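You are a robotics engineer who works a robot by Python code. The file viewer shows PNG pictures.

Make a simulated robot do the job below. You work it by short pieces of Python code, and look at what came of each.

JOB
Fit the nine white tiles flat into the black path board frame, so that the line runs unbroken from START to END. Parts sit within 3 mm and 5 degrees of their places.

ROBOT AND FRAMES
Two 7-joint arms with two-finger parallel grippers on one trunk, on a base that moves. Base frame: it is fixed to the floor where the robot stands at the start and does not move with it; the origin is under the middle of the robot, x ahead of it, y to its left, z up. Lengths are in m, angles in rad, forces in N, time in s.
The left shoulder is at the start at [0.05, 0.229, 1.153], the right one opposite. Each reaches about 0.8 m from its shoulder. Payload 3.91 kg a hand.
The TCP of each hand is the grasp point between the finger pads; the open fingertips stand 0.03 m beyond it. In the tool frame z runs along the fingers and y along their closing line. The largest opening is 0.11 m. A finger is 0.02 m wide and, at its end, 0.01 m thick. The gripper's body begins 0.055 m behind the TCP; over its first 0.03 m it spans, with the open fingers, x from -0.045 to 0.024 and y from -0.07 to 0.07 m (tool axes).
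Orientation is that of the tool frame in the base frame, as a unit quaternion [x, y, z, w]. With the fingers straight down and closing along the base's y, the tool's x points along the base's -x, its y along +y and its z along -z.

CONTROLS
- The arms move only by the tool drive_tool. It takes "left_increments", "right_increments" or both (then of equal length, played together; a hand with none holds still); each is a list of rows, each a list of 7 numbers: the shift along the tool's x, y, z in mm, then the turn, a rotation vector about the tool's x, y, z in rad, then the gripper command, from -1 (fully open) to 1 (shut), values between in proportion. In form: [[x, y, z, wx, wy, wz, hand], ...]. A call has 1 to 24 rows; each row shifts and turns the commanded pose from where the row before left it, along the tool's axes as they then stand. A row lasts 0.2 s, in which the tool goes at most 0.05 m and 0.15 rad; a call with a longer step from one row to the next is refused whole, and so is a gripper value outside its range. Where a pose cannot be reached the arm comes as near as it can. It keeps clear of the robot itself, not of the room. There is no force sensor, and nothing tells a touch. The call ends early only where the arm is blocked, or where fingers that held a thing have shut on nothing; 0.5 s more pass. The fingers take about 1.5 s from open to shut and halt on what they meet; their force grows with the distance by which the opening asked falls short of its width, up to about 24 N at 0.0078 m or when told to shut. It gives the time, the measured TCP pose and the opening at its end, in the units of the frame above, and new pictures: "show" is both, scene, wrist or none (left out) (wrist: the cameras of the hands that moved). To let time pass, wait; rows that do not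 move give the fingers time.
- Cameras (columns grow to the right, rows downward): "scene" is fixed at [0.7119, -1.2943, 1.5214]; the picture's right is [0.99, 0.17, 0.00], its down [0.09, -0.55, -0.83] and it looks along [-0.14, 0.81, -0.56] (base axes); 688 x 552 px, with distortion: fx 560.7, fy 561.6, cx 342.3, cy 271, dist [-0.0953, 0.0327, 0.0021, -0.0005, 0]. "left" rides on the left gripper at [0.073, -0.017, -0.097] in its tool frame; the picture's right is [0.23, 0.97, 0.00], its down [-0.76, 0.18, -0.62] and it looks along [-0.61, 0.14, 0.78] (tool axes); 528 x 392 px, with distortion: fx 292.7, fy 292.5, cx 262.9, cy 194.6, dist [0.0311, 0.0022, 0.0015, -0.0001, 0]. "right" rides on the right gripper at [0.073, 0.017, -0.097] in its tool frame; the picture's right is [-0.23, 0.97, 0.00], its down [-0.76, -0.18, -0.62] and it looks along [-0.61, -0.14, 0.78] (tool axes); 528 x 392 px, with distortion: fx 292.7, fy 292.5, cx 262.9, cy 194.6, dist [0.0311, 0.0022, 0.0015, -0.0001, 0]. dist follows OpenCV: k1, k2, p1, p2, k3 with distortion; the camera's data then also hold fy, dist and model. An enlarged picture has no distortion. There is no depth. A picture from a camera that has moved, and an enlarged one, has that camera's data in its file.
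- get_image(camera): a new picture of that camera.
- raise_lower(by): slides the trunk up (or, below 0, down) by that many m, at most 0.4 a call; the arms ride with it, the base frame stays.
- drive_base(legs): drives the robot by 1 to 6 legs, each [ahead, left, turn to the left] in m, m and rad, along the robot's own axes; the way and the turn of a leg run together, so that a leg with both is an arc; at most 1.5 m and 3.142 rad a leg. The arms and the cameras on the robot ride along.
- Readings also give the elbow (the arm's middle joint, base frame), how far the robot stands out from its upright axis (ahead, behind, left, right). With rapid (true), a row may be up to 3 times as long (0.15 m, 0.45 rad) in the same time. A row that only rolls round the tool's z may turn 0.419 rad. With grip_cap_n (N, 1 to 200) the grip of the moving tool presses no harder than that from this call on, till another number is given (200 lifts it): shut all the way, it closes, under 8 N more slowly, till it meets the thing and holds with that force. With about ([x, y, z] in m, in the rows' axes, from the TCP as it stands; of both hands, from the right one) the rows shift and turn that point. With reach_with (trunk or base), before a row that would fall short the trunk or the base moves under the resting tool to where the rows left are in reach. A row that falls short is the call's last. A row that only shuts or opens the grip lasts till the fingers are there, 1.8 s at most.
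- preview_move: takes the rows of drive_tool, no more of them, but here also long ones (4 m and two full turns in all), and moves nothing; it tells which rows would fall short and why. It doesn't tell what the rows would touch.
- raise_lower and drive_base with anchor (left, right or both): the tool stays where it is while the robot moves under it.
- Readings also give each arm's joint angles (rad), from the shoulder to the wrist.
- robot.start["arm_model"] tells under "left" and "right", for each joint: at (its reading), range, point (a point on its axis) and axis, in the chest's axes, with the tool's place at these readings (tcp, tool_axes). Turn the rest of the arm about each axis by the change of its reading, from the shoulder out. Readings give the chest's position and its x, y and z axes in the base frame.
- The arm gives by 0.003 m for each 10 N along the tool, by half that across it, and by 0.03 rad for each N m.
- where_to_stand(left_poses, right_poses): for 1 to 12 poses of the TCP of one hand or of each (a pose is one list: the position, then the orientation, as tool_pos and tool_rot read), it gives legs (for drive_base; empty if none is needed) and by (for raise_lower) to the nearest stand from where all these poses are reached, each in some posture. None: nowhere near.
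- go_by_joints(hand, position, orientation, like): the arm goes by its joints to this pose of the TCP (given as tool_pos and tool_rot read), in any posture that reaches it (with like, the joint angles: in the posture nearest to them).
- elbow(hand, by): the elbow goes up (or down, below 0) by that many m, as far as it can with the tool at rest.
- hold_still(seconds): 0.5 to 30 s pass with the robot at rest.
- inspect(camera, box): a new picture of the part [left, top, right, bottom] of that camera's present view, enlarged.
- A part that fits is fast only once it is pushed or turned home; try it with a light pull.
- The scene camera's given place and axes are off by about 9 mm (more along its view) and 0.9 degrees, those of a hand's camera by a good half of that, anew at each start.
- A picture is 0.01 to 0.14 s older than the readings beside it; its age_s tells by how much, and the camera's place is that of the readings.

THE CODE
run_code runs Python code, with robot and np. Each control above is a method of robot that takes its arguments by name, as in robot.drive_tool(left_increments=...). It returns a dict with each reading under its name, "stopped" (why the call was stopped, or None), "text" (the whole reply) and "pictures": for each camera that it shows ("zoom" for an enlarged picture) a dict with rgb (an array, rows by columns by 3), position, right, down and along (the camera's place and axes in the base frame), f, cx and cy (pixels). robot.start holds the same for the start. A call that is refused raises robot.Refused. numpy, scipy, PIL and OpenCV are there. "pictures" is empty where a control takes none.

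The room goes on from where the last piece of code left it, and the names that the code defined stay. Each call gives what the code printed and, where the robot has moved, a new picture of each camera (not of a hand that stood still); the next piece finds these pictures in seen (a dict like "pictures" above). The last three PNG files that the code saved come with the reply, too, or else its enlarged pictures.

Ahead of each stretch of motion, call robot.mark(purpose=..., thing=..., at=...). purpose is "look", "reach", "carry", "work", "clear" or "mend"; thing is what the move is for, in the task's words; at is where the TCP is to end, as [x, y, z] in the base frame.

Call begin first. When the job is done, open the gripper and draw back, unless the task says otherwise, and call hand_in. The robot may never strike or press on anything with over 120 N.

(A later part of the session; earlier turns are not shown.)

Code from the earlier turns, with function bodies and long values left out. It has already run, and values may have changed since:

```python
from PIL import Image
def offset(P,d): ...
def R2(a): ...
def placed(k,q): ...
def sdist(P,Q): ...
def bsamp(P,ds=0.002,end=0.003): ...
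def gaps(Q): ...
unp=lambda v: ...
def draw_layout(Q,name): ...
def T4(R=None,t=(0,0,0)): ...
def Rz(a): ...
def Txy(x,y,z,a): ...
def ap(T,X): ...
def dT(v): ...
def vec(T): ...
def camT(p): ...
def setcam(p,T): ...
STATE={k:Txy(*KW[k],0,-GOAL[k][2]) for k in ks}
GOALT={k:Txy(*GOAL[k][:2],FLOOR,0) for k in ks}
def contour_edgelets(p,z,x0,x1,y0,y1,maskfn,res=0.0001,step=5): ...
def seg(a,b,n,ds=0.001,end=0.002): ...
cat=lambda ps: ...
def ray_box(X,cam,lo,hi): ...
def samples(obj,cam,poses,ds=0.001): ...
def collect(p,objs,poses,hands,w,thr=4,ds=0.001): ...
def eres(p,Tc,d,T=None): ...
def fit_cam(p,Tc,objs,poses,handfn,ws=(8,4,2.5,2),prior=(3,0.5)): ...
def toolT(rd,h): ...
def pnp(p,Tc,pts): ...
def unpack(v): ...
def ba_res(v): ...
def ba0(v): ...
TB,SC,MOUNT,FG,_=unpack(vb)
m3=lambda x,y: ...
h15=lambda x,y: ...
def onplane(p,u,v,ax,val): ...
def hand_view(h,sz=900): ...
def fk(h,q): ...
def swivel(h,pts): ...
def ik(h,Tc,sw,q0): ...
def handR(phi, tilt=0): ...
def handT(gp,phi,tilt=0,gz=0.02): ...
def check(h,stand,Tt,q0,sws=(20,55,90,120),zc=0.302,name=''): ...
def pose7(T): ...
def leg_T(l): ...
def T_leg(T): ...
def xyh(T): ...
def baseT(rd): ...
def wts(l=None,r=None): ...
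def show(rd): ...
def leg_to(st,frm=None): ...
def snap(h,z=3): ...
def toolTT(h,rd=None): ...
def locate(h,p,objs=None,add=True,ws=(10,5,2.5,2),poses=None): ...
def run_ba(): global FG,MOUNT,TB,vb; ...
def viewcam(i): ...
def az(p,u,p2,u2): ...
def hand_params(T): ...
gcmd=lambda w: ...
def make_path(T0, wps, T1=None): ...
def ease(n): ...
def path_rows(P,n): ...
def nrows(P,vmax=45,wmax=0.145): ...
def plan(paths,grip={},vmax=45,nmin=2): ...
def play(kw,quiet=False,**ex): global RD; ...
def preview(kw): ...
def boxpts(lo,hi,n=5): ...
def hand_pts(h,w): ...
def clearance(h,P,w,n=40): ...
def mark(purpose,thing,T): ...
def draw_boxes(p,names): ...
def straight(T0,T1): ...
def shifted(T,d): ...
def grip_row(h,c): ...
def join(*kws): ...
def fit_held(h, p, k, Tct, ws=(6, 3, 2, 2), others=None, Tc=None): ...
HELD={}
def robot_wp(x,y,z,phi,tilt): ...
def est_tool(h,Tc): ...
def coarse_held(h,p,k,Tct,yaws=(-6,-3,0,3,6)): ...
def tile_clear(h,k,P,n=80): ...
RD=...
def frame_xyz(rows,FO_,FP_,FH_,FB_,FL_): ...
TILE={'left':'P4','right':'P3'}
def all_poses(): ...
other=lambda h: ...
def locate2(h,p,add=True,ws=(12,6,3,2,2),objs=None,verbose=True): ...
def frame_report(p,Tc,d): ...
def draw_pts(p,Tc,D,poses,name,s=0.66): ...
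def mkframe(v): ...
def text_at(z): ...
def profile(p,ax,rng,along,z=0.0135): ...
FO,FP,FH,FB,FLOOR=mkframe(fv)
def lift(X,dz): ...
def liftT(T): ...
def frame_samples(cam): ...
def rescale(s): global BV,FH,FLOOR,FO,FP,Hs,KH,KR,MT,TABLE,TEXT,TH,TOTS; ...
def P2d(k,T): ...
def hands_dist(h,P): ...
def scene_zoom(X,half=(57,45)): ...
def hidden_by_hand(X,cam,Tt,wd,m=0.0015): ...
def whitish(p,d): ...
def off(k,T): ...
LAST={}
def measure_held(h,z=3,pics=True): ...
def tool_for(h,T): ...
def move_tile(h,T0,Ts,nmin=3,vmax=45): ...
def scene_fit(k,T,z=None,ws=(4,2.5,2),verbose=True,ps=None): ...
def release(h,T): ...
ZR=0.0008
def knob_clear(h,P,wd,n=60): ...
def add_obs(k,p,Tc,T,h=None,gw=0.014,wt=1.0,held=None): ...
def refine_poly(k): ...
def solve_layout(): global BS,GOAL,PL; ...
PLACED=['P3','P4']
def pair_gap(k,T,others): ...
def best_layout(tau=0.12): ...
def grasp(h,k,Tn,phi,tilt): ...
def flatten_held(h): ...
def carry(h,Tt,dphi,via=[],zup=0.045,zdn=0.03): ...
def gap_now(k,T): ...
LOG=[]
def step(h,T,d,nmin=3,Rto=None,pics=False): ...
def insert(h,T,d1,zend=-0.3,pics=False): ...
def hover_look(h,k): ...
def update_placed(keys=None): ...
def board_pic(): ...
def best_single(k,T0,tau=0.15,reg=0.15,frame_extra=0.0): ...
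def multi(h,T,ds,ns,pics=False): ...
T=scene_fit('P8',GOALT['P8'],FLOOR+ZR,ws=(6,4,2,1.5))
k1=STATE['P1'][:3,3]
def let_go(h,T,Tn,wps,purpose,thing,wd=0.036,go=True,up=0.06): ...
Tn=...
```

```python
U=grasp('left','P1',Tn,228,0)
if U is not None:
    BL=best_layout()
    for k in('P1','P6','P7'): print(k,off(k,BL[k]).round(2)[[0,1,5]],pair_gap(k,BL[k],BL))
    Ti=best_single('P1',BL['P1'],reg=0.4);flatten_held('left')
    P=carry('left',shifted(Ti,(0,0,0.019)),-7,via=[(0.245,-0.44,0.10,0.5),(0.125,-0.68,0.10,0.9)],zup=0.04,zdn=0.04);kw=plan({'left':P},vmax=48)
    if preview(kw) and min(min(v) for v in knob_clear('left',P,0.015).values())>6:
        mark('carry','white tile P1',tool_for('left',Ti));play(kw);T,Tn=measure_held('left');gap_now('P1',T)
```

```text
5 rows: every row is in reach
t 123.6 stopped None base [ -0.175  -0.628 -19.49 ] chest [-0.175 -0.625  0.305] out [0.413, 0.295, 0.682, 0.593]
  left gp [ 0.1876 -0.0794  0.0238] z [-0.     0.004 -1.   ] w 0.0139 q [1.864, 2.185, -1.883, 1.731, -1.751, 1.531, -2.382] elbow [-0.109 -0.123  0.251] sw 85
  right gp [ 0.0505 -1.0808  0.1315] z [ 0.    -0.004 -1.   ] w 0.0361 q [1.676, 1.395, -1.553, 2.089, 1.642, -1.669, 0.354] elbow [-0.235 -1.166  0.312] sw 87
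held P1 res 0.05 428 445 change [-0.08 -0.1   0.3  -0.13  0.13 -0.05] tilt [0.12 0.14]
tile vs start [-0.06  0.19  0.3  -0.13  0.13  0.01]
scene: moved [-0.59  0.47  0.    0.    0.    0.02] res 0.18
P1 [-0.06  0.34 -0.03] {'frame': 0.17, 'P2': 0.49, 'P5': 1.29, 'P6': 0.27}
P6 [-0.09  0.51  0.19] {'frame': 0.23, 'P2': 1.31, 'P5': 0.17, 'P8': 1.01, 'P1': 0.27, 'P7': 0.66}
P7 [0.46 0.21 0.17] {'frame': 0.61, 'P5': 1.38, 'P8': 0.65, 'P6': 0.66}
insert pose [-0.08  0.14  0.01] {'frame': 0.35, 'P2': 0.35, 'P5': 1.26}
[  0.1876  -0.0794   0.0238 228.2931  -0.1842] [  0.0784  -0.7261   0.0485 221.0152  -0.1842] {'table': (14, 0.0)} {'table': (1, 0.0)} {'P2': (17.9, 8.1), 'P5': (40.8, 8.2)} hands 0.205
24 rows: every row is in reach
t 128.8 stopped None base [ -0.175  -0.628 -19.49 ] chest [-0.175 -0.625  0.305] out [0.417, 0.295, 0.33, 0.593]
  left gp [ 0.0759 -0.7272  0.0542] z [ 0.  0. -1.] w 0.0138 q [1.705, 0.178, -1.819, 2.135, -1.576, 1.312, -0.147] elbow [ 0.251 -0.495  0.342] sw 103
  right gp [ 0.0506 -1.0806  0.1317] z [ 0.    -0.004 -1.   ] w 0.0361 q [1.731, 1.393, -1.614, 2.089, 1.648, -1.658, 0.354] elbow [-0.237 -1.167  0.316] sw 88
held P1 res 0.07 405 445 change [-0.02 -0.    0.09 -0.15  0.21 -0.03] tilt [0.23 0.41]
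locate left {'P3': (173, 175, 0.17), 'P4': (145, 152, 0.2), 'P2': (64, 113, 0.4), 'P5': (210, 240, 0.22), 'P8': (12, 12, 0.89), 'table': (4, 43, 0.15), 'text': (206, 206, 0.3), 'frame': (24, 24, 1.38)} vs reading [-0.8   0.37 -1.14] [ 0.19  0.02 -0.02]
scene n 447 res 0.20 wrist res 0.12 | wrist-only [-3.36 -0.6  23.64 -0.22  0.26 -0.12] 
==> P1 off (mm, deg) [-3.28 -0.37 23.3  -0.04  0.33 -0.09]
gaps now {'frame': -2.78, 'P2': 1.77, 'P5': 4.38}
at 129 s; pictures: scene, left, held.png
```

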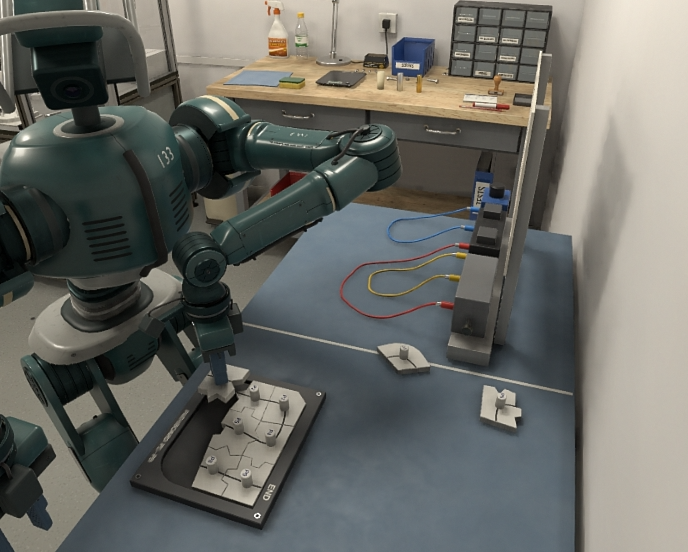

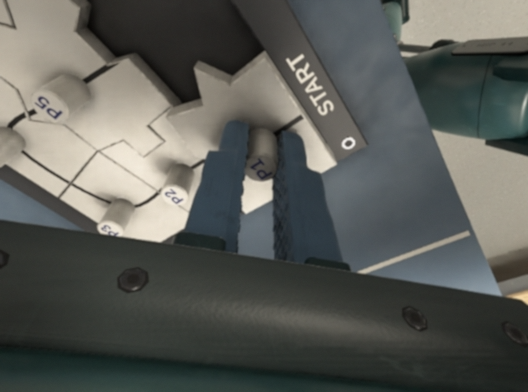

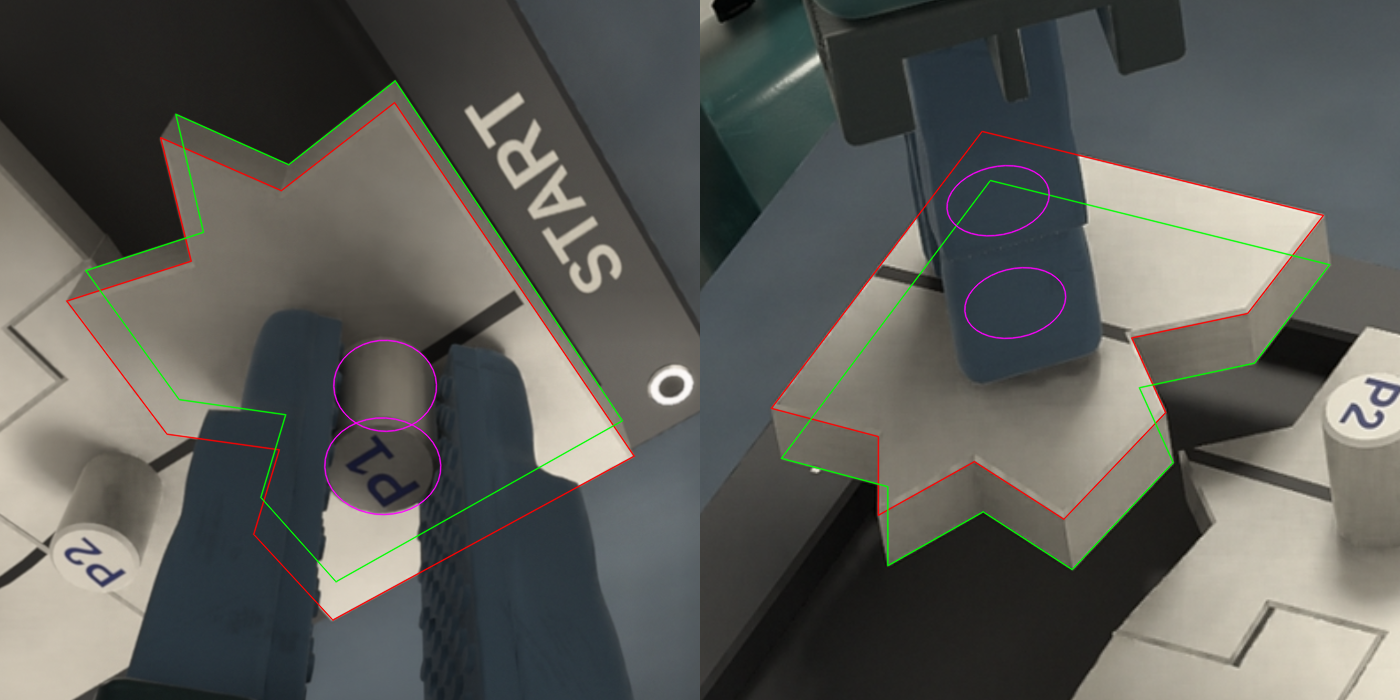

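```python
o=off('P1',T);T,Tn=step('left',T,np.array([-0.3,0.3,13.0])-o[:3],nmin=3,Rto=Ti)
```

```text
held P1 res 0.08 409 445 change [-0.04 -0.15  0.31 -0.25 -0.08 -0.07] tilt [-0.21  0.21]
locate left {'P3': (164, 165, 0.19), 'P4': (116, 120, 0.19), 'P2': (63, 112, 0.41), 'P5': (182, 215, 0.23), 'text': (206, 206, 0.3), 'frame': (29, 30, 0.49)} vs reading [ 0.22 -0.81  0.18] [ 0.16 -0.04 -0.05]
scene n 433 res 0.21 wrist res 0.13 | wrist-only [-0.06  1.11 12.27 -0.05 -0.25 -0.15] 
==> P1 off (mm, deg) [ 0.02  1.31 12.    0.13 -0.17 -0.12]
gaps now {'frame': -0.79, 'P2': 0.22, 'P5': 1.54}
cmd [  2.96   0.67 -10.3    0.04  -0.33   0.1 ] err [ 0.34  1.01 -1.    0.13 -0.17 -0.13]
at 130 s; pictures: scene, left, held.png
```

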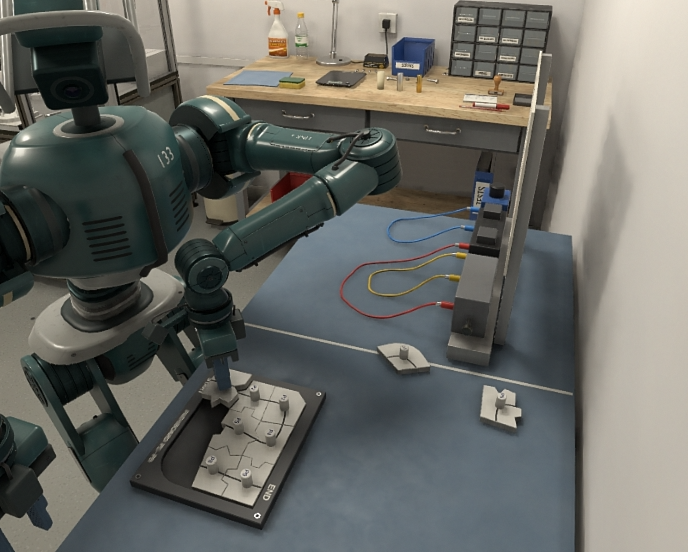

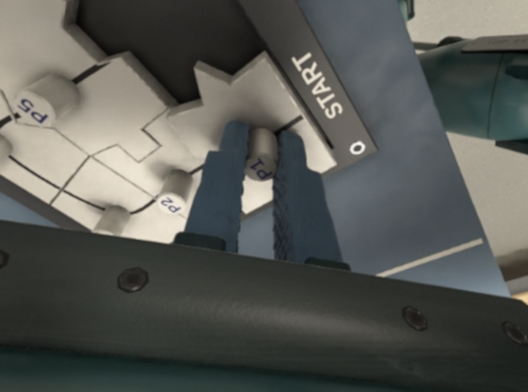

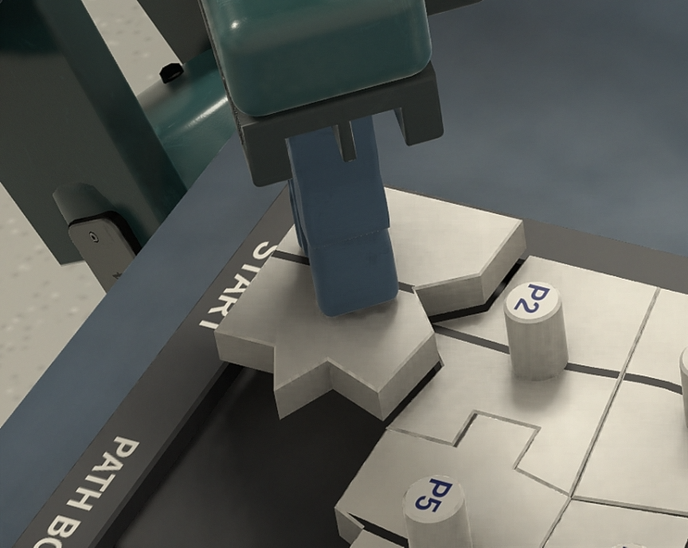

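```python
T,Tn=multi('left',T,[(0,-0.85,-2.5),(0,0,-10.0)],[2,6])
print('by reading',off('P1',toolTT('left')@MOUNT['left']@HELD['left']).round(2));Ts=scene_fit('P1',GOALT['P1'],FLOOR+ZR,ws=(6,4,2,1.5))
```

```text
held P1 res 0.07 341 345 change [-0.08 -0.1   0.23 -0.19  0.01 -0.07] tilt [-0.08  0.32]
locate left {'P3': (72, 82, 0.35), 'P4': (60, 60, 0.17), 'P2': (84, 133, 0.54), 'P5': (173, 198, 0.34), 'text': (206, 206, 0.26), 'frame': (17, 27, 0.84)} vs reading [ 0.56 -0.33 -0.26] [ 0.27 -0.1  -0.05]
scene n 350 res 0.12 wrist res 0.20 | wrist-only [ 0.33 -0.26  0.39 -0.05 -0.18 -0.15] 
==> P1 off (mm, deg) [ 0.43 -0.16  0.1   0.15 -0.21 -0.09]
gaps now {'frame': 0.69, 'P2': -0.22, 'P5': 0.76}
cmd [  0.    -0.85 -12.5    0.     0.     0.  ] err [ 0.41 -0.61  0.6   0.02 -0.04  0.03]
by reading [-0.19  0.06  0.41 -0.12 -0.09 -0.03]
scene P1 350 365 res 0.18 [ 0.36 -0.13  0.    0.    0.   -0.01]
at 132 s; pictures: scene, left, held.png
```

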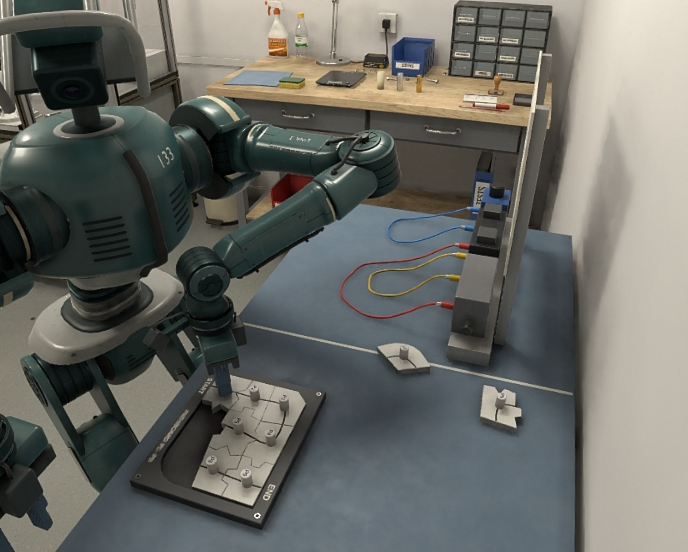

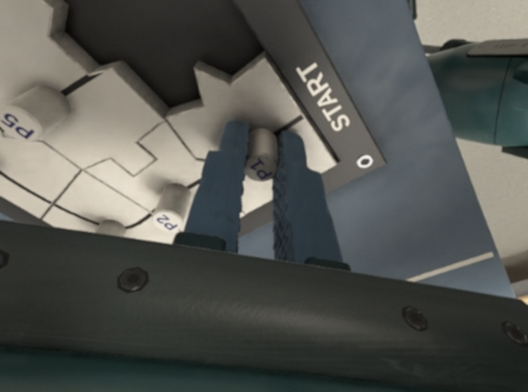

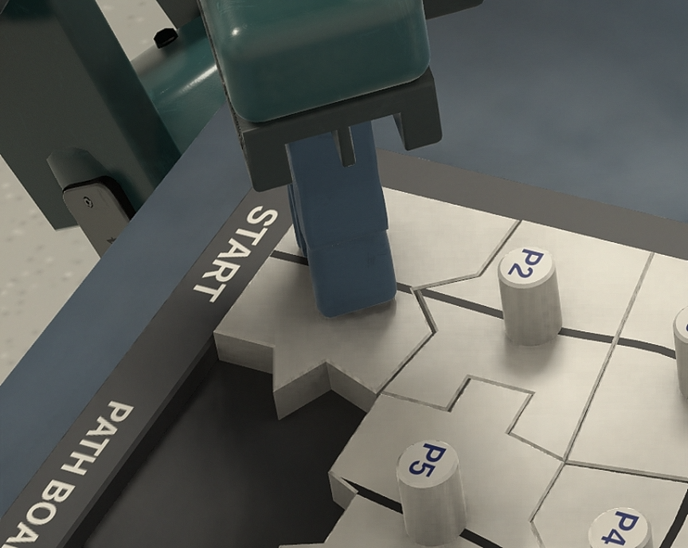

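```python
Tb=shifted(T,np.array([-0.2,0.7,0.2])/1000);mark('work','white tile P1',tool_for('left',Tb));play(move_tile('left',T,[Tb],nmin=2),quiet=True)
T=scene_fit('P1',GOALT['P1'],FLOOR+ZR,ws=(6,4,2,1.5));k6=STATE['P6'][:3,3]
if let_go('left',T,toolTT('left'),[(0.47,-0.645,0.095,333,11),(k6[0],k6[1],0.06,341,12)],'reach','white tile P6'):
    update_placed();Tn=hover_look('left','P6')
```

```text
scene P1 363 366 res 0.17 [-0.07 -0.09  0.    0.    0.   -0.07]
{'wall': (47, 1.0), 'devices': (54, 1.0), 'table': (44, 0.0)} {'P6': (14.7, 36.5), 'P2': (25.5, 27.2), 'P1': (4.6, 26.3)} hands 0.203
26 rows: every row is in reach
after opening:
scene P1 331 367 res 0.20 [-0.54  0.54 -0.05]
t 139.0 stopped None base [ -0.175  -0.628 -19.49 ] chest [-0.176 -0.625  0.303] out [0.708, 0.295, 0.433, 0.593]
  left gp [ 0.5018 -0.6206  0.0588] z [ 0.196 -0.067 -0.978] w 0.0359 q [1.644, 0.51, -1.862, 1.07, -1.504, 1.203, 0.571] elbow [ 0.257 -0.389  0.318] sw 105
  right gp [ 0.0506 -1.0805  0.1317] z [ 0.    -0.004 -1.   ] w 0.0361 q [1.731, 1.393, -1.614, 2.089, 1.649, -1.66, 0.354] elbow [-0.237 -1.167  0.316] sw 88
scene P3 302 395 res 0.20 [0.28 0.5  0.12]
scene P4 261 403 res 0.16 [0.46 0.41 0.  ]
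scene P9 253 398 res 0.27 [ 0.31  0.95 -0.02]
scene P2 219 412 res 0.13 [ 0.56  0.39 -0.07]
scene P5 243 401 res 0.25 [ 0.68  0.95 -0.09]
scene P8 197 364 res 0.34 [0.66 1.05 0.01]
scene P1 432 456 res 0.19 [-0.62  0.69 -0.05]
locate left {'P6': (269, 271, 0.15)} vs reading [ 0.06  0.85 -0.88] [0.09 0.12 0.12]
P6 max change 0.23 [(412, 0.12), (237, 0.07), (358, 0.08)]
at 139 s; pictures: scene, left, c1.png
```

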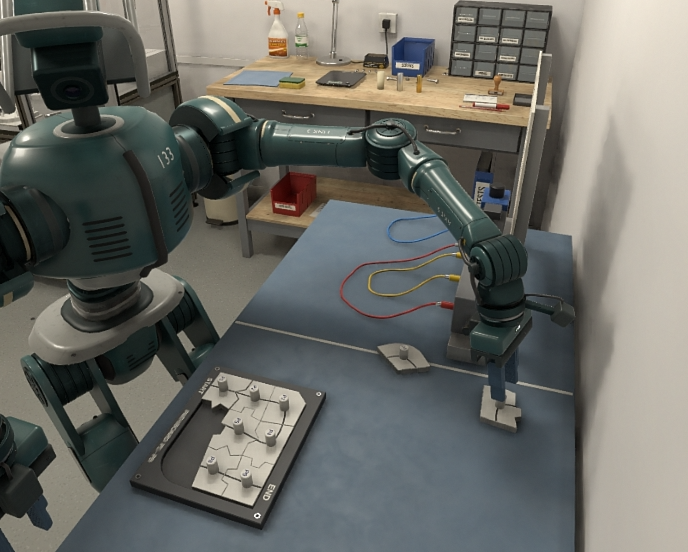

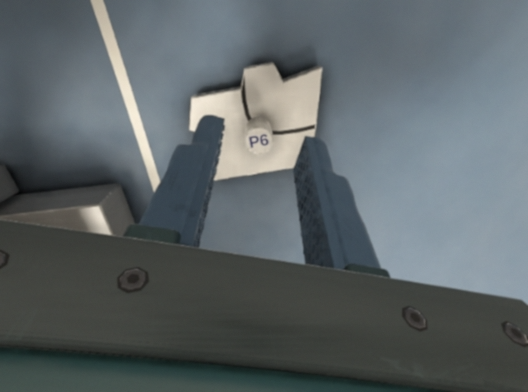

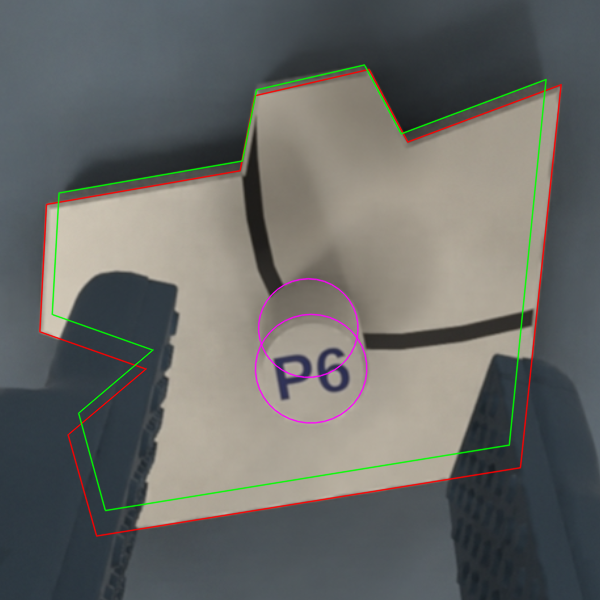

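```python
U=grasp('left','P6',Tn,341,12)
if U is not None:
    BL=best_layout()
    for k in('P6','P7'): print(k,off(k,BL[k]).round(2)[[0,1,5]],pair_gap(k,BL[k],BL))
    Ti=best_single('P6',BL['P6'],reg=0.4);flatten_held('left')
    P=carry('left',shifted(Ti,(0,0,0.02)),-2,zup=0.05,zdn=0.04);kw=plan({'left':P},vmax=45)
    if preview(kw) and min(min(v) for v in knob_clear('left',P,0.015).values())>6:
        mark('carry','white tile P6',tool_for('left',Ti));play(kw);T,Tn=measure_held('left');gap_now('P6',T)
```

```text
5 rows: every row is in reach
t 141.6 stopped None base [ -0.175  -0.628 -19.49 ] chest [-0.176 -0.625  0.303] out [0.708, 0.295, 0.429, 0.593]
  left gp [ 0.5027 -0.6197  0.0255] z [ 0.194 -0.066 -0.979] w 0.0136 q [1.585, 0.497, -1.873, 1.045, -1.527, 1.148, 0.579] elbow [ 0.256 -0.395  0.299] sw 105
  right gp [ 0.0506 -1.0806  0.1317] z [ 0.    -0.004 -1.   ] w 0.0361 q [1.731, 1.393, -1.614, 2.089, 1.649, -1.66, 0.354] elbow [-0.237 -1.167  0.316] sw 88
held P6 res 0.08 335 337 change [ 0.16  0.04  0.73 -0.09 -0.13  0.05] tilt [-0.13  0.08]
tile vs start [ 0.75 -0.25  0.73 -0.09 -0.13 -0.14]
scene: moved [ 0.21  0.64  0.    0.    0.   -0.03] res 0.14
P6 [-0.09  0.51  0.18] {'frame': 0.16, 'P2': 1.28, 'P5': 0.27, 'P8': 0.96, 'P1': 0.23, 'P7': 0.65}
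P7 [0.43 0.26 0.12] {'frame': 0.65, 'P5': 1.37, 'P8': 0.71, 'P6': 0.65}
insert pose [-0.08  0.49  0.21] {'frame': 0.14, 'P2': 1.29, 'P5': 0.26, 'P8': 0.93, 'P1': 0.24}
[  0.5027  -0.6197   0.0255 -18.7642  11.8275] [  0.082   -0.7962   0.0508 -20.97    11.8275] {'wall': (46, 0.0), 'devices': (52, 0.0), 'knob': (49, 0.0), 'table': (14, 0.0)} {'plinth': (58, 0.0), 'knob': (52, 0.09), 'table': (1, 0.0)} {'P3': (25.9, 47.5), 'P4': (26.4, 47.5), 'P2': (26.6, 9.2), 'P5': (17.5, 9.1), 'P8': (36.8, 9.1), 'P1': (23.9, 9.1)} hands 0.177
21 rows: every row is in reach
t 146.1 stopped None base [ -0.175  -0.628 -19.49 ] chest [-0.176 -0.625  0.303] out [0.419, 0.295, 0.295, 0.593]
  left gp [ 0.0807 -0.7953  0.0494] z [ 0.188 -0.077 -0.979] w 0.0136 q [1.765, -0.056, -1.857, 1.979, -1.703, 1.304, 2.03] elbow [ 0.221 -0.558  0.354] sw 109
  right gp [ 0.0507 -1.0806  0.1317] z [ 0.    -0.004 -1.   ] w 0.0361 q [1.733, 1.393, -1.614, 2.089, 1.649, -1.66, 0.354] elbow [-0.237 -1.168  0.313] sw 88
held P6 res 0.10 310 337 change [ 0.08 -0.06 -0.06 -0.33 -0.32  0.02] tilt [-0.13  0.56]
locate left {'P2': (149, 185, 0.33), 'P5': (125, 128, 0.18), 'P8': (115, 115, 0.43), 'P1': (229, 235, 0.27), 'text': (339, 339, 0.26), 'frame': (187, 224, 0.25)} vs reading [-0.1  -0.42  1.11] [-0.31  0.13  0.03]
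scene n 460 res 0.18 wrist res 0.17 | wrist-only [-1.51  0.7  19.66 -0.86  0.    0.29] 
==> P6 off (mm, deg) [-1.58  0.63 19.68 -0.41  0.19  0.2 ]
gaps now {'frame': -1.35, 'P2': 2.77, 'P5': 0.95, 'P8': 2.45, 'P1': -0.4}
at 146 s; pictures: scene, left, held.png
```

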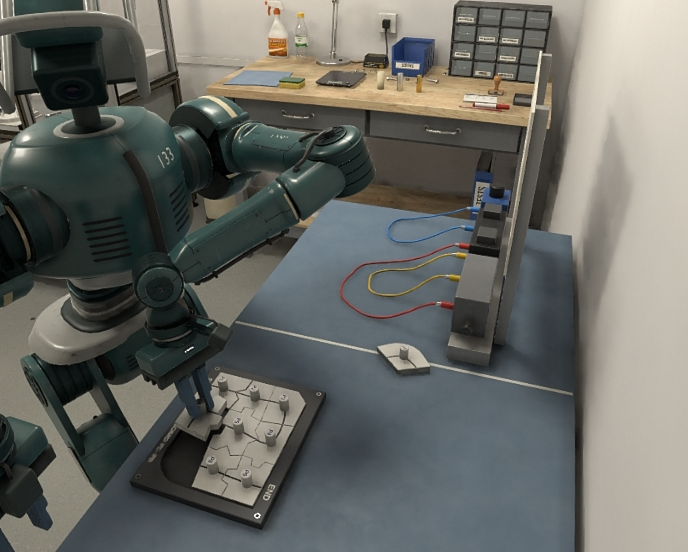

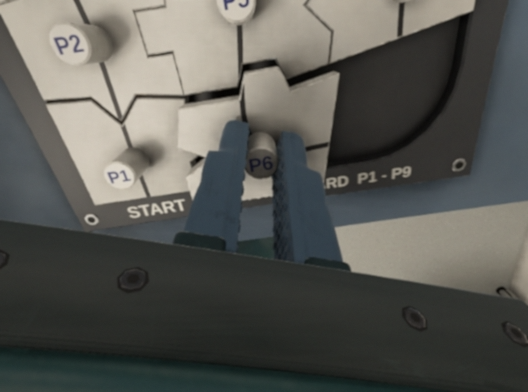

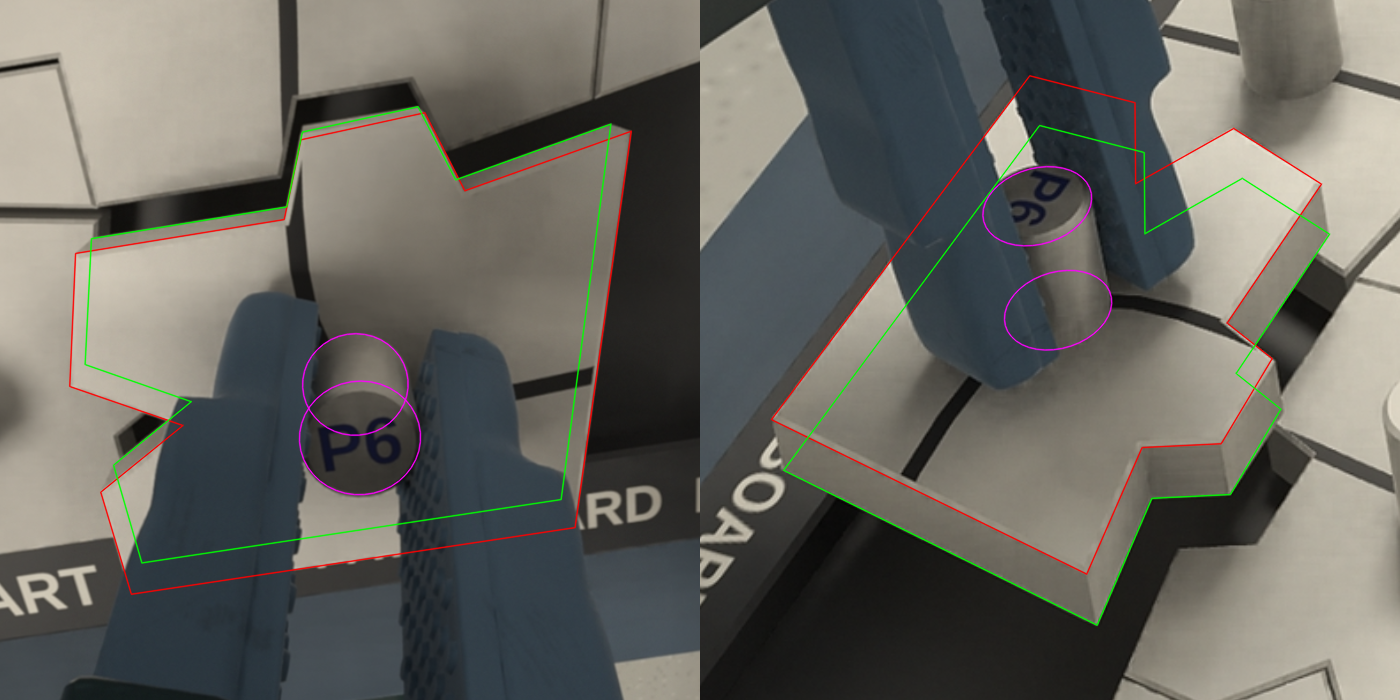

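```python
o=off('P6',T);T,Tn=step('left',T,np.array([-0.25,0.5,13.0])-o[:3],nmin=3,Rto=Ti)
```

```text
held P6 res 0.09 323 337 change [ 0.06 -0.02 -0.03 -0.33 -0.31  0.04] tilt [-0.48 -0.07]
locate left {'P2': (146, 184, 0.3), 'P5': (125, 137, 0.22), 'P8': (114, 116, 0.47), 'P1': (215, 220, 0.26), 'text': (305, 305, 0.29), 'frame': (183, 222, 0.3)} vs reading [-0.57  0.08  0.45] [-0.13  0.13 -0.03]
scene n 450 res 0.16 wrist res 0.19 | wrist-only [-0.06  1.63 12.5  -0.07 -0.36  0.26] 
==> P6 off (mm, deg) [-0.08  1.6  12.44  0.25 -0.13  0.2 ]
gaps now {'frame': 0.15, 'P2': 1.26, 'P5': 0.14, 'P8': 1.45, 'P1': -0.57}
cmd [ 1.32 -0.16 -6.68  0.41 -0.19  0.01] err [ 0.18  1.12 -0.56  0.25 -0.13 -0.01]
at 147 s; pictures: scene, left, held.png
```

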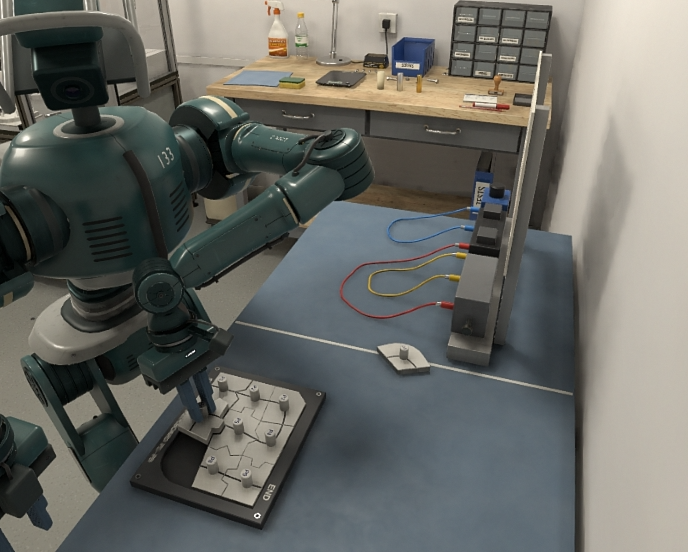

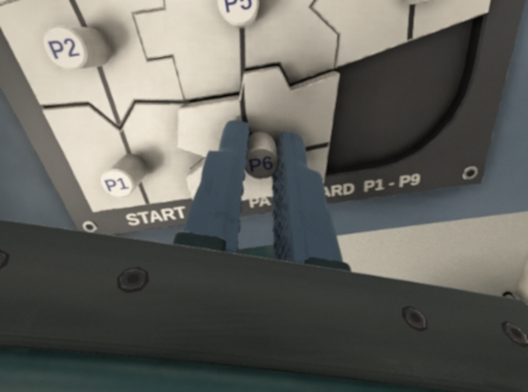

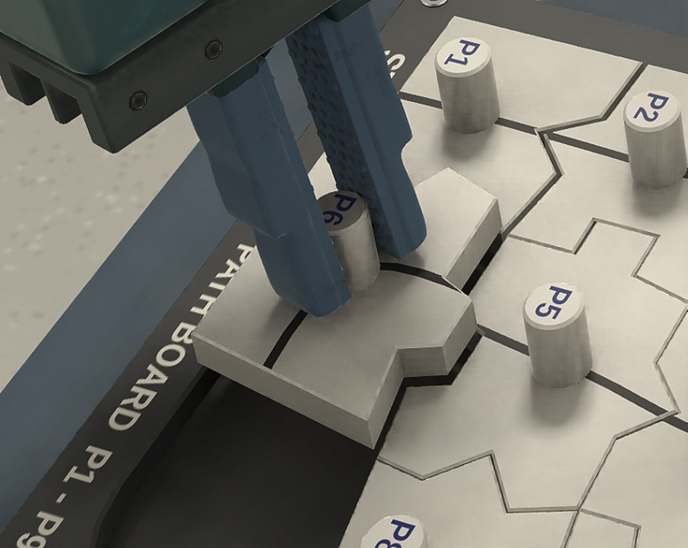

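```python
T,Tn=multi('left',T,[(-0.1,-0.65,-0.8),(0,0,-12.1)],[2,6])
print('by reading',off('P6',toolTT('left')@MOUNT['left']@HELD['left']).round(2));Ts=scene_fit('P6',GOALT['P6'],FLOOR+ZR,ws=(6,4,2,1.5))
```

```text
held P6 res 0.07 260 338 change [-0.03  0.01  0.11 -0.26  0.2  -0.  ] tilt [-0.04  0.01]
locate left {'P2': (139, 174, 0.21), 'P5': (134, 137, 0.71), 'P8': (104, 115, 0.54), 'P1': (151, 204, 0.38), 'text': (260, 260, 0.36), 'frame': (148, 183, 0.36)} vs reading [-1.48  0.45  0.12] [-0.05  0.12  0.04]
scene n 369 res 0.10 wrist res 0.09 | wrist-only [ 0.23  1.07  0.62 -0.06  0.08  0.15] 
==> P6 off (mm, deg) [ 0.24  1.01  0.61  0.12 -0.04  0.14]
gaps now {'frame': 0.51, 'P2': 0.91, 'P5': 0.58, 'P8': 0.82, 'P1': -0.33}
cmd [ -0.1   -0.65 -12.9    0.     0.     0.  ] err [ 0.42  0.06  1.07 -0.13  0.09 -0.06]
by reading [ 1.76  0.63  0.47  0.12 -0.12  0.11]
scene P6 359 370 res 0.11 [-0.12  1.38  0.    0.    0.    0.19]
at 149 s; pictures: scene, left, held.png
```

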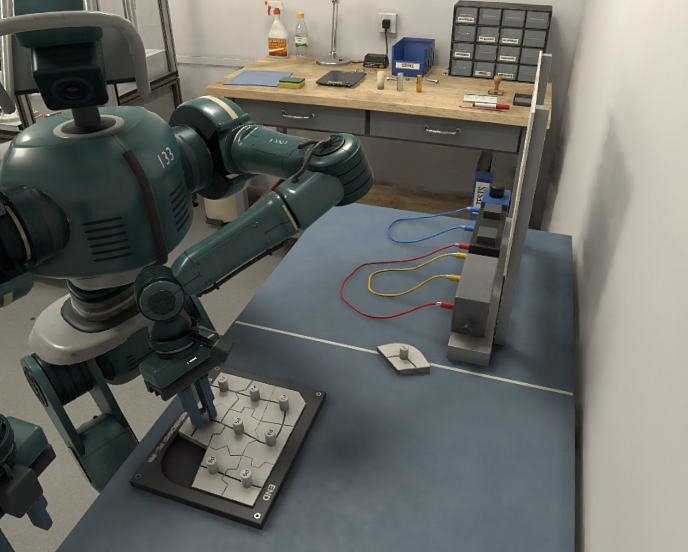

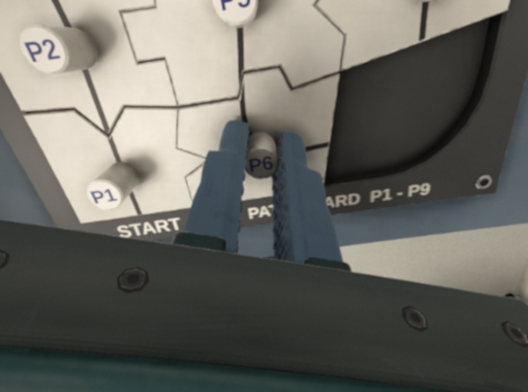

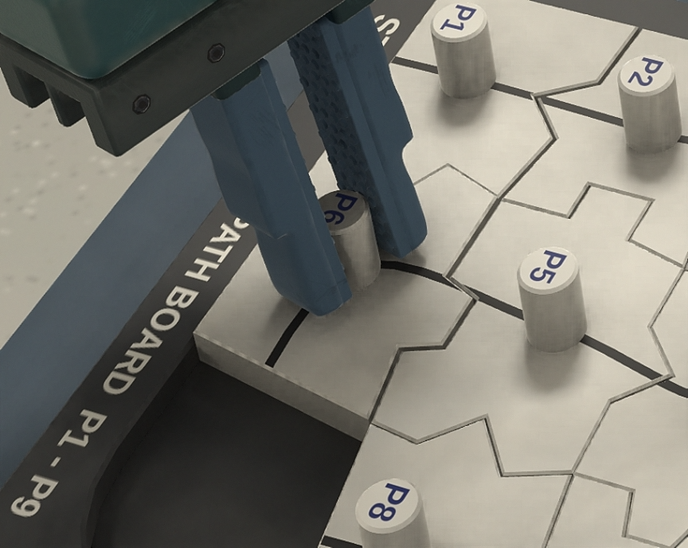

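```python
Tb=shifted(T,np.array([0,0,-0.8])/1000);play(move_tile('left',T,[Tb],nmin=2),quiet=True)
T=scene_fit('P6',GOALT['P6'],FLOOR+ZR,ws=(6,4,2,1.5));k7=STATE['P7'][:3,3]
if let_go('left',T,toolTT('left'),[(0.315,-0.575,0.095,200,1),(k7[0],k7[1],0.06,190,0)],'reach','white tile P7'):
    update_placed();Tn=hover_look('left','P7')
```

```text
scene P6 362 373 res 0.08 [ 0.34  0.66 -0.    0.    0.    0.21]
{'devices': (39, 1.0), 'table': (43, 0.0)} {'P7': (16.5, 38.4), 'P5': (34.9, 29.6), 'P1': (34.9, 26.3), 'P6': (3.9, 25.6)} hands 0.177
30 rows: every row is in reach
after opening:
scene P6 297 367 res 0.11 [-0.53 -2.2   0.06]
t 157.1 stopped None base [ -0.175  -0.628 -19.49 ] chest [-0.175 -0.626  0.302] out [0.504, 0.295, 0.525, 0.593]
  left gp [ 0.3318 -0.5541  0.0601] z [ 0.  0. -1.] w 0.0355 q [1.719, 0.883, -1.864, 1.817, -1.52, 1.375, -1.712] elbow [ 0.223 -0.28   0.328] sw 101
  right gp [ 0.0506 -1.0805  0.1317] z [ 0.    -0.004 -1.   ] w 0.0361 q [1.733, 1.393, -1.613, 2.089, 1.651, -1.662, 0.354] elbow [-0.235 -1.167  0.313] sw 88
scene P3 342 395 res 0.13 [0.26 0.48 0.12]
scene P4 355 403 res 0.11 [0.45 0.34 0.1 ]
scene P9 277 398 res 0.23 [0.28 0.3  0.24]
scene P2 284 412 res 0.12 [ 0.39  0.34 -0.26]
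scene P5 283 396 res 0.12 [ 0.34 -0.78  0.75]
scene P8 215 364 res 0.23 [ 0.99 -0.41  0.39]
scene P1 370 399 res 0.14 [-0.1   0.64  0.08]
scene P6 470 518 res 0.14 [-0.52 -2.18  0.07]
locate left {'P7': (279, 286, 0.09)} vs reading [ 0.87 -0.81  0.08] [ 0.14  0.01 -0.01]
P7 max change 0.20 [(548, 0.08), (378, 0.05)]
at 157 s; pictures: scene, left, c1.png
```

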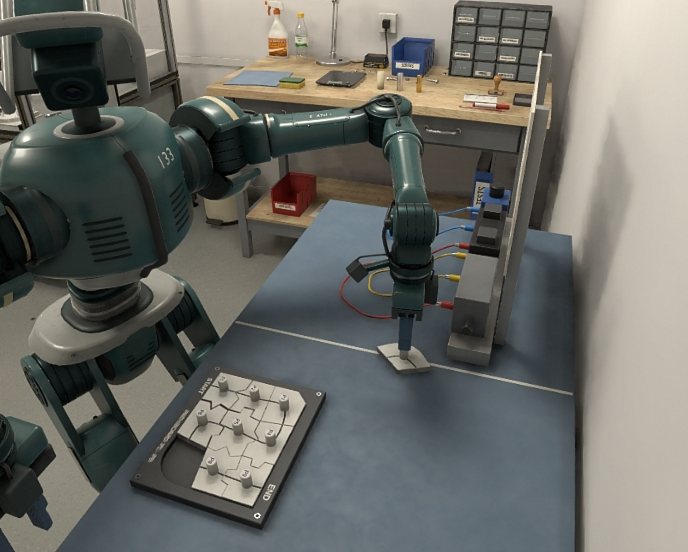

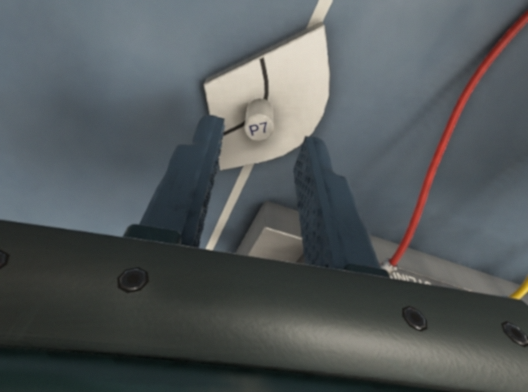

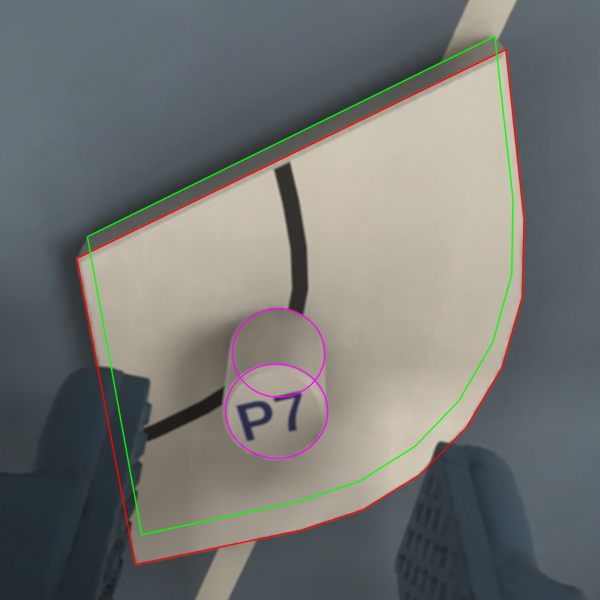

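```python
U=grasp('left','P7',Tn,190,0)
if U is not None:
    Ti=GOALT['P7']@dT([0.4,-2.3,0,0,0,0.1]);print(pair_gap('P7',Ti,{j:STATE[j] for j in PLACED}));flatten_held('left')
    P=carry('left',shifted(Ti,(0,0,0.02)),143,zup=0.05,zdn=0.04);kw=plan({'left':P},vmax=45)
    if preview(kw) and min(min(v) for v in knob_clear('left',P,0.015).values())>6 and min(v[0] for k,v in clearance('left',P,0.015).items())>10:
        mark('carry','white tile P7',tool_for('left',GOALT['P7']));play(kw);T,Tn=measure_held('left');gap_now('P7',T)
```

```text
5 rows: every row is in reach
t 159.3 stopped None base [ -0.175  -0.628 -19.49 ] chest [-0.175 -0.626  0.302] out [0.504, 0.295, 0.522, 0.593]
  left gp [ 0.3323 -0.5554  0.0227] z [ 0.  0. -1.] w 0.0142 q [1.646, 0.867, -1.888, 1.796, -1.58, 1.307, -1.702] elbow [ 0.228 -0.286  0.312] sw 102
  right gp [ 0.0506 -1.0806  0.1317] z [ 0.    -0.004 -1.   ] w 0.0361 q [1.733, 1.393, -1.613, 2.089, 1.651, -1.662, 0.354] elbow [-0.235 -1.167  0.313] sw 88
held P7 res 0.07 350 364 change [-0.2  -0.03 -0.83  0.14 -0.15 -0.01] tilt [0.03 0.21]
tile vs start [-0.48 -0.45 -0.83  0.14 -0.15 -0.02]
scene: moved [-0.01  0.08  0.    0.    0.    0.03] res 0.09
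{'frame': -1.96, 'P5': 1.96, 'P8': 1.18, 'P6': 0.5}
[  0.3323  -0.5554   0.0227 190.0747   0.    ] [  0.0885  -0.8652   0.0495 333.1393  -0.    ] {'devices': (36, 0.0), 'plinth': (60, 0.0), 'knob': (59, 0.0), 'plugs': (47, 0.0), 'table': (13, 0.0)} {'devices': (54, 0.0), 'plinth': (41, 0.0), 'knob': (49, 0.01), 'table': (0, 0.0)} {'P3': (23.9, 44.9), 'P4': (27.8, 46.7), 'P2': (27.2, 47.1), 'P5': (26.0, 9.3), 'P8': (15.6, 9.2), 'P6': (26.8, 9.1)} hands 0.104
29 rows: every row is in reach
t 165.9 stopped None base [ -0.175  -0.628 -19.49 ] chest [-0.175 -0.625  0.304] out [0.429, 0.295, 0.295, 0.593]
  left gp [ 0.0871 -0.866   0.0505] z [ 0.002 -0.    -1.   ] w 0.014 q [1.733, -0.206, -1.85, 1.55, -1.4, 1.269, 1.571] elbow [ 0.201 -0.6    0.346] sw 109
  right gp [ 0.0506 -1.0806  0.1317] z [ 0.    -0.004 -1.   ] w 0.0361 q [1.74, 1.393, -1.623, 2.089, 1.649, -1.656, 0.354] elbow [-0.233 -1.165  0.314] sw 88
held P7 res 0.10 364 365 change [ 0.1  -0.05 -0.11 -0.09 -0.54  0.06] tilt [-0.65  0.11]
locate left {'P2': (102, 112, 0.13), 'P5': (169, 203, 0.18), 'P8': (127, 130, 0.16), 'P1': (146, 152, 0.48), 'P6': (221, 233, 0.18), 'table': (3, 27, 0.18), 'text': (67, 67, 0.17), 'frame': (73, 73, 0.24)} vs reading [ 0.11 -0.16 -0.83] [0.1  0.08 0.06]
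scene n 360 res 0.10 wrist res 0.13 | wrist-only [-0.78 -3.26 20.02 -0.01 -0.57 -0.14] 
==> P7 off (mm, deg) [-0.78 -3.24 20.06  0.07 -0.46 -0.19]
gaps now {'frame': -3.01, 'P5': 3.42, 'P8': 2.4, 'P6': 1.49}
at 166 s; pictures: scene, left, held.png
```

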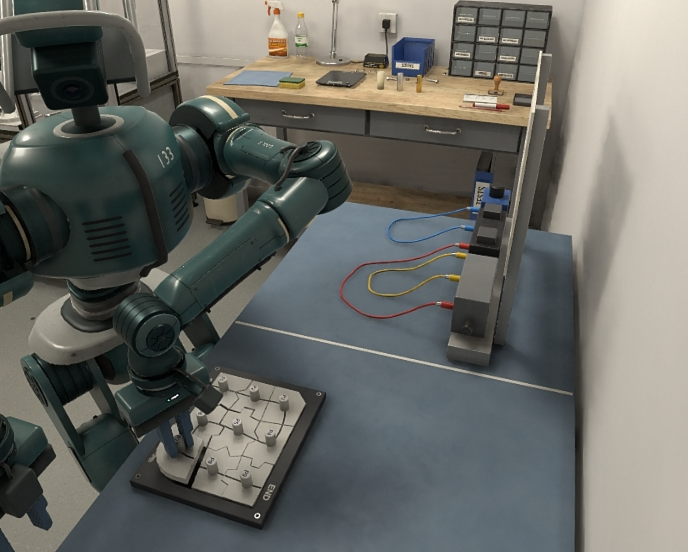

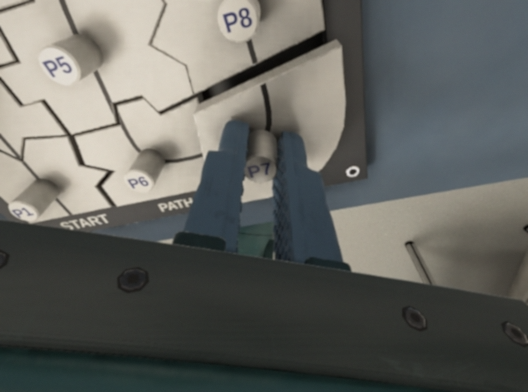

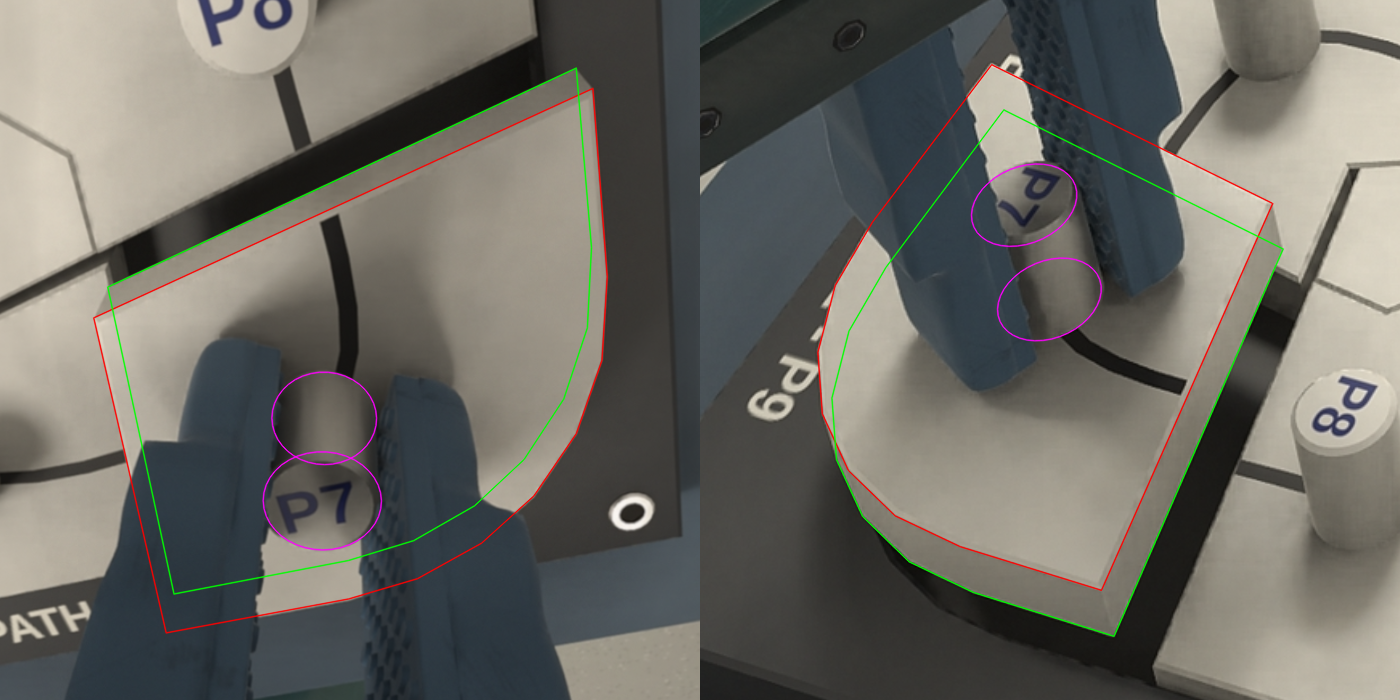

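```python
o=off('P7',T);T,Tn=step('left',T,np.array([0.1,-3.0,9.0])-o[:3],nmin=4,Rto=GOALT['P7'])
```

```text
held P7 res 0.08 358 365 change [-0.01 -0.01 -0.01 -0.03  0.01  0.01] tilt [-0.2 -0. ]
locate left {'P2': (54, 62, 0.1), 'P5': (140, 174, 0.18), 'P8': (126, 131, 0.19), 'P1': (111, 115, 0.45), 'P6': (196, 208, 0.21), 'table': (3, 26, 0.05), 'text': (18, 18, 0.18), 'frame': (82, 82, 0.24)} vs reading [-0.04 -1.1   1.22] [-0.11  0.2   0.04]
scene n 361 res 0.10 wrist res 0.10 | wrist-only [-0.1  -3.03  8.6  -0.11  0.01  0.28] 
==> P7 off (mm, deg) [-0.09 -3.    8.68 -0.08  0.09  0.24]
gaps now {'frame': -2.64, 'P5': 2.8, 'P8': 1.84, 'P6': 1.24}
cmd [  0.9    0.24 -11.06  -0.07   0.46   0.19] err [-0.22 -0.01 -0.32 -0.08  0.09  0.24]
at 167 s; pictures: scene, left, held.png
```

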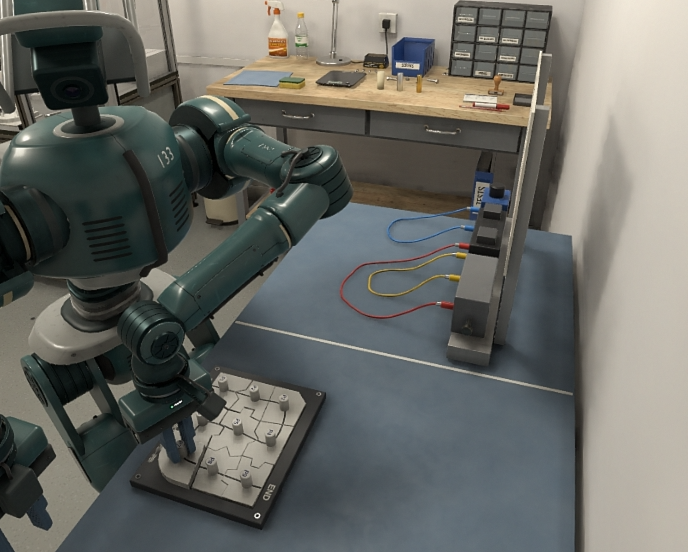

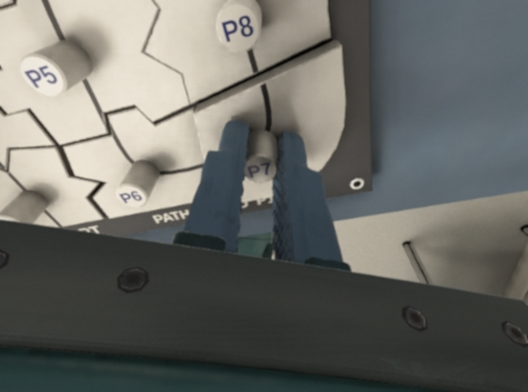

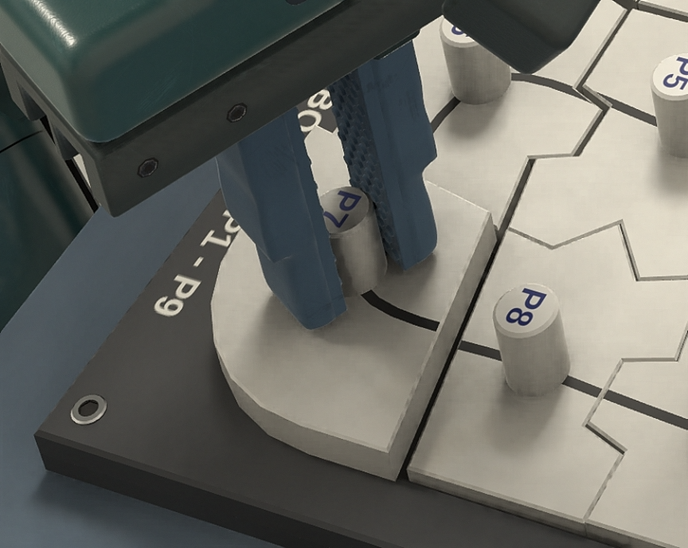

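```python
Ta=shifted(T,np.array([0.35,3.6,-0.1])/1000);Ta[:3,:3]=GOALT['P7'][:3,:3];Tb=shifted(Ta,np.array([0,-0.3,-9.5])/1000)
play(join(move_tile('left',T,[Ta],nmin=4),move_tile('left',Ta,[Tb],nmin=6)),quiet=True)
print('by reading',off('P7',toolTT('left')@MOUNT['left']@HELD['left']).round(2));Ts=scene_fit('P7',GOALT['P7'],FLOOR+ZR,ws=(6,4,2,1.5))
STATE['P6']=GOALT['P6'].copy();STATE['P5']=shifted(GOALT['P5'],(0.0004,0,0));update_placed()
T,Tn=measure_held('left',pics=False);Image.fromarray(LAST['ps']['rgb']).save('held.png')
```

```text
by reading [ 0.32  0.99  1.34  0.03 -0.24  0.21]
scene P7 216 216 res 0.08 [-0.29  0.78 -0.    0.    0.    0.15]
scene P3 341 395 res 0.15 [0.26 0.49 0.12]
scene P4 350 403 res 0.13 [0.46 0.34 0.11]
scene P9 287 398 res 0.19 [0.38 0.26 0.23]
scene P2 273 366 res 0.13 [ 0.28  0.36 -0.26]
scene P5 232 281 res 0.08 [ 0.36 -0.07 -0.03]
scene P8 199 364 res 0.28 [ 0.95 -0.33  0.42]
scene P1 185 187 res 0.12 [-0.07  0.69  0.01]
P6 hardly seen
P6 hardly seen
P6 hardly seen
P6 hardly seen
P6 hardly seen
P6 hardly seen
held P7 res 0.06 257 365 change [-0.08  0.01  0.05  0.1   0.36 -0.08] tilt [ 0.12 -0.13]
locate left {'P2': (47, 47, 0.24), 'P5': (162, 167, 0.37), 'P8': (130, 131, 0.13), 'P1': (68, 83, 0.18), 'P6': (58, 183, 1.07), 'text': (40, 40, 0.37), 'frame': (85, 85, 0.33)} vs reading [-0.5  -0.17 -1.26] [-0.17  0.33  0.12]
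scene n 212 res 0.13 wrist res 0.08 | wrist-only [-0.36  0.77  0.13 -0.05  0.45  0.25] 
==> P7 off (mm, deg) [-0.36  0.77  0.1  -0.02  0.37  0.21]
at 169 s; pictures: scene, left, held.png
```

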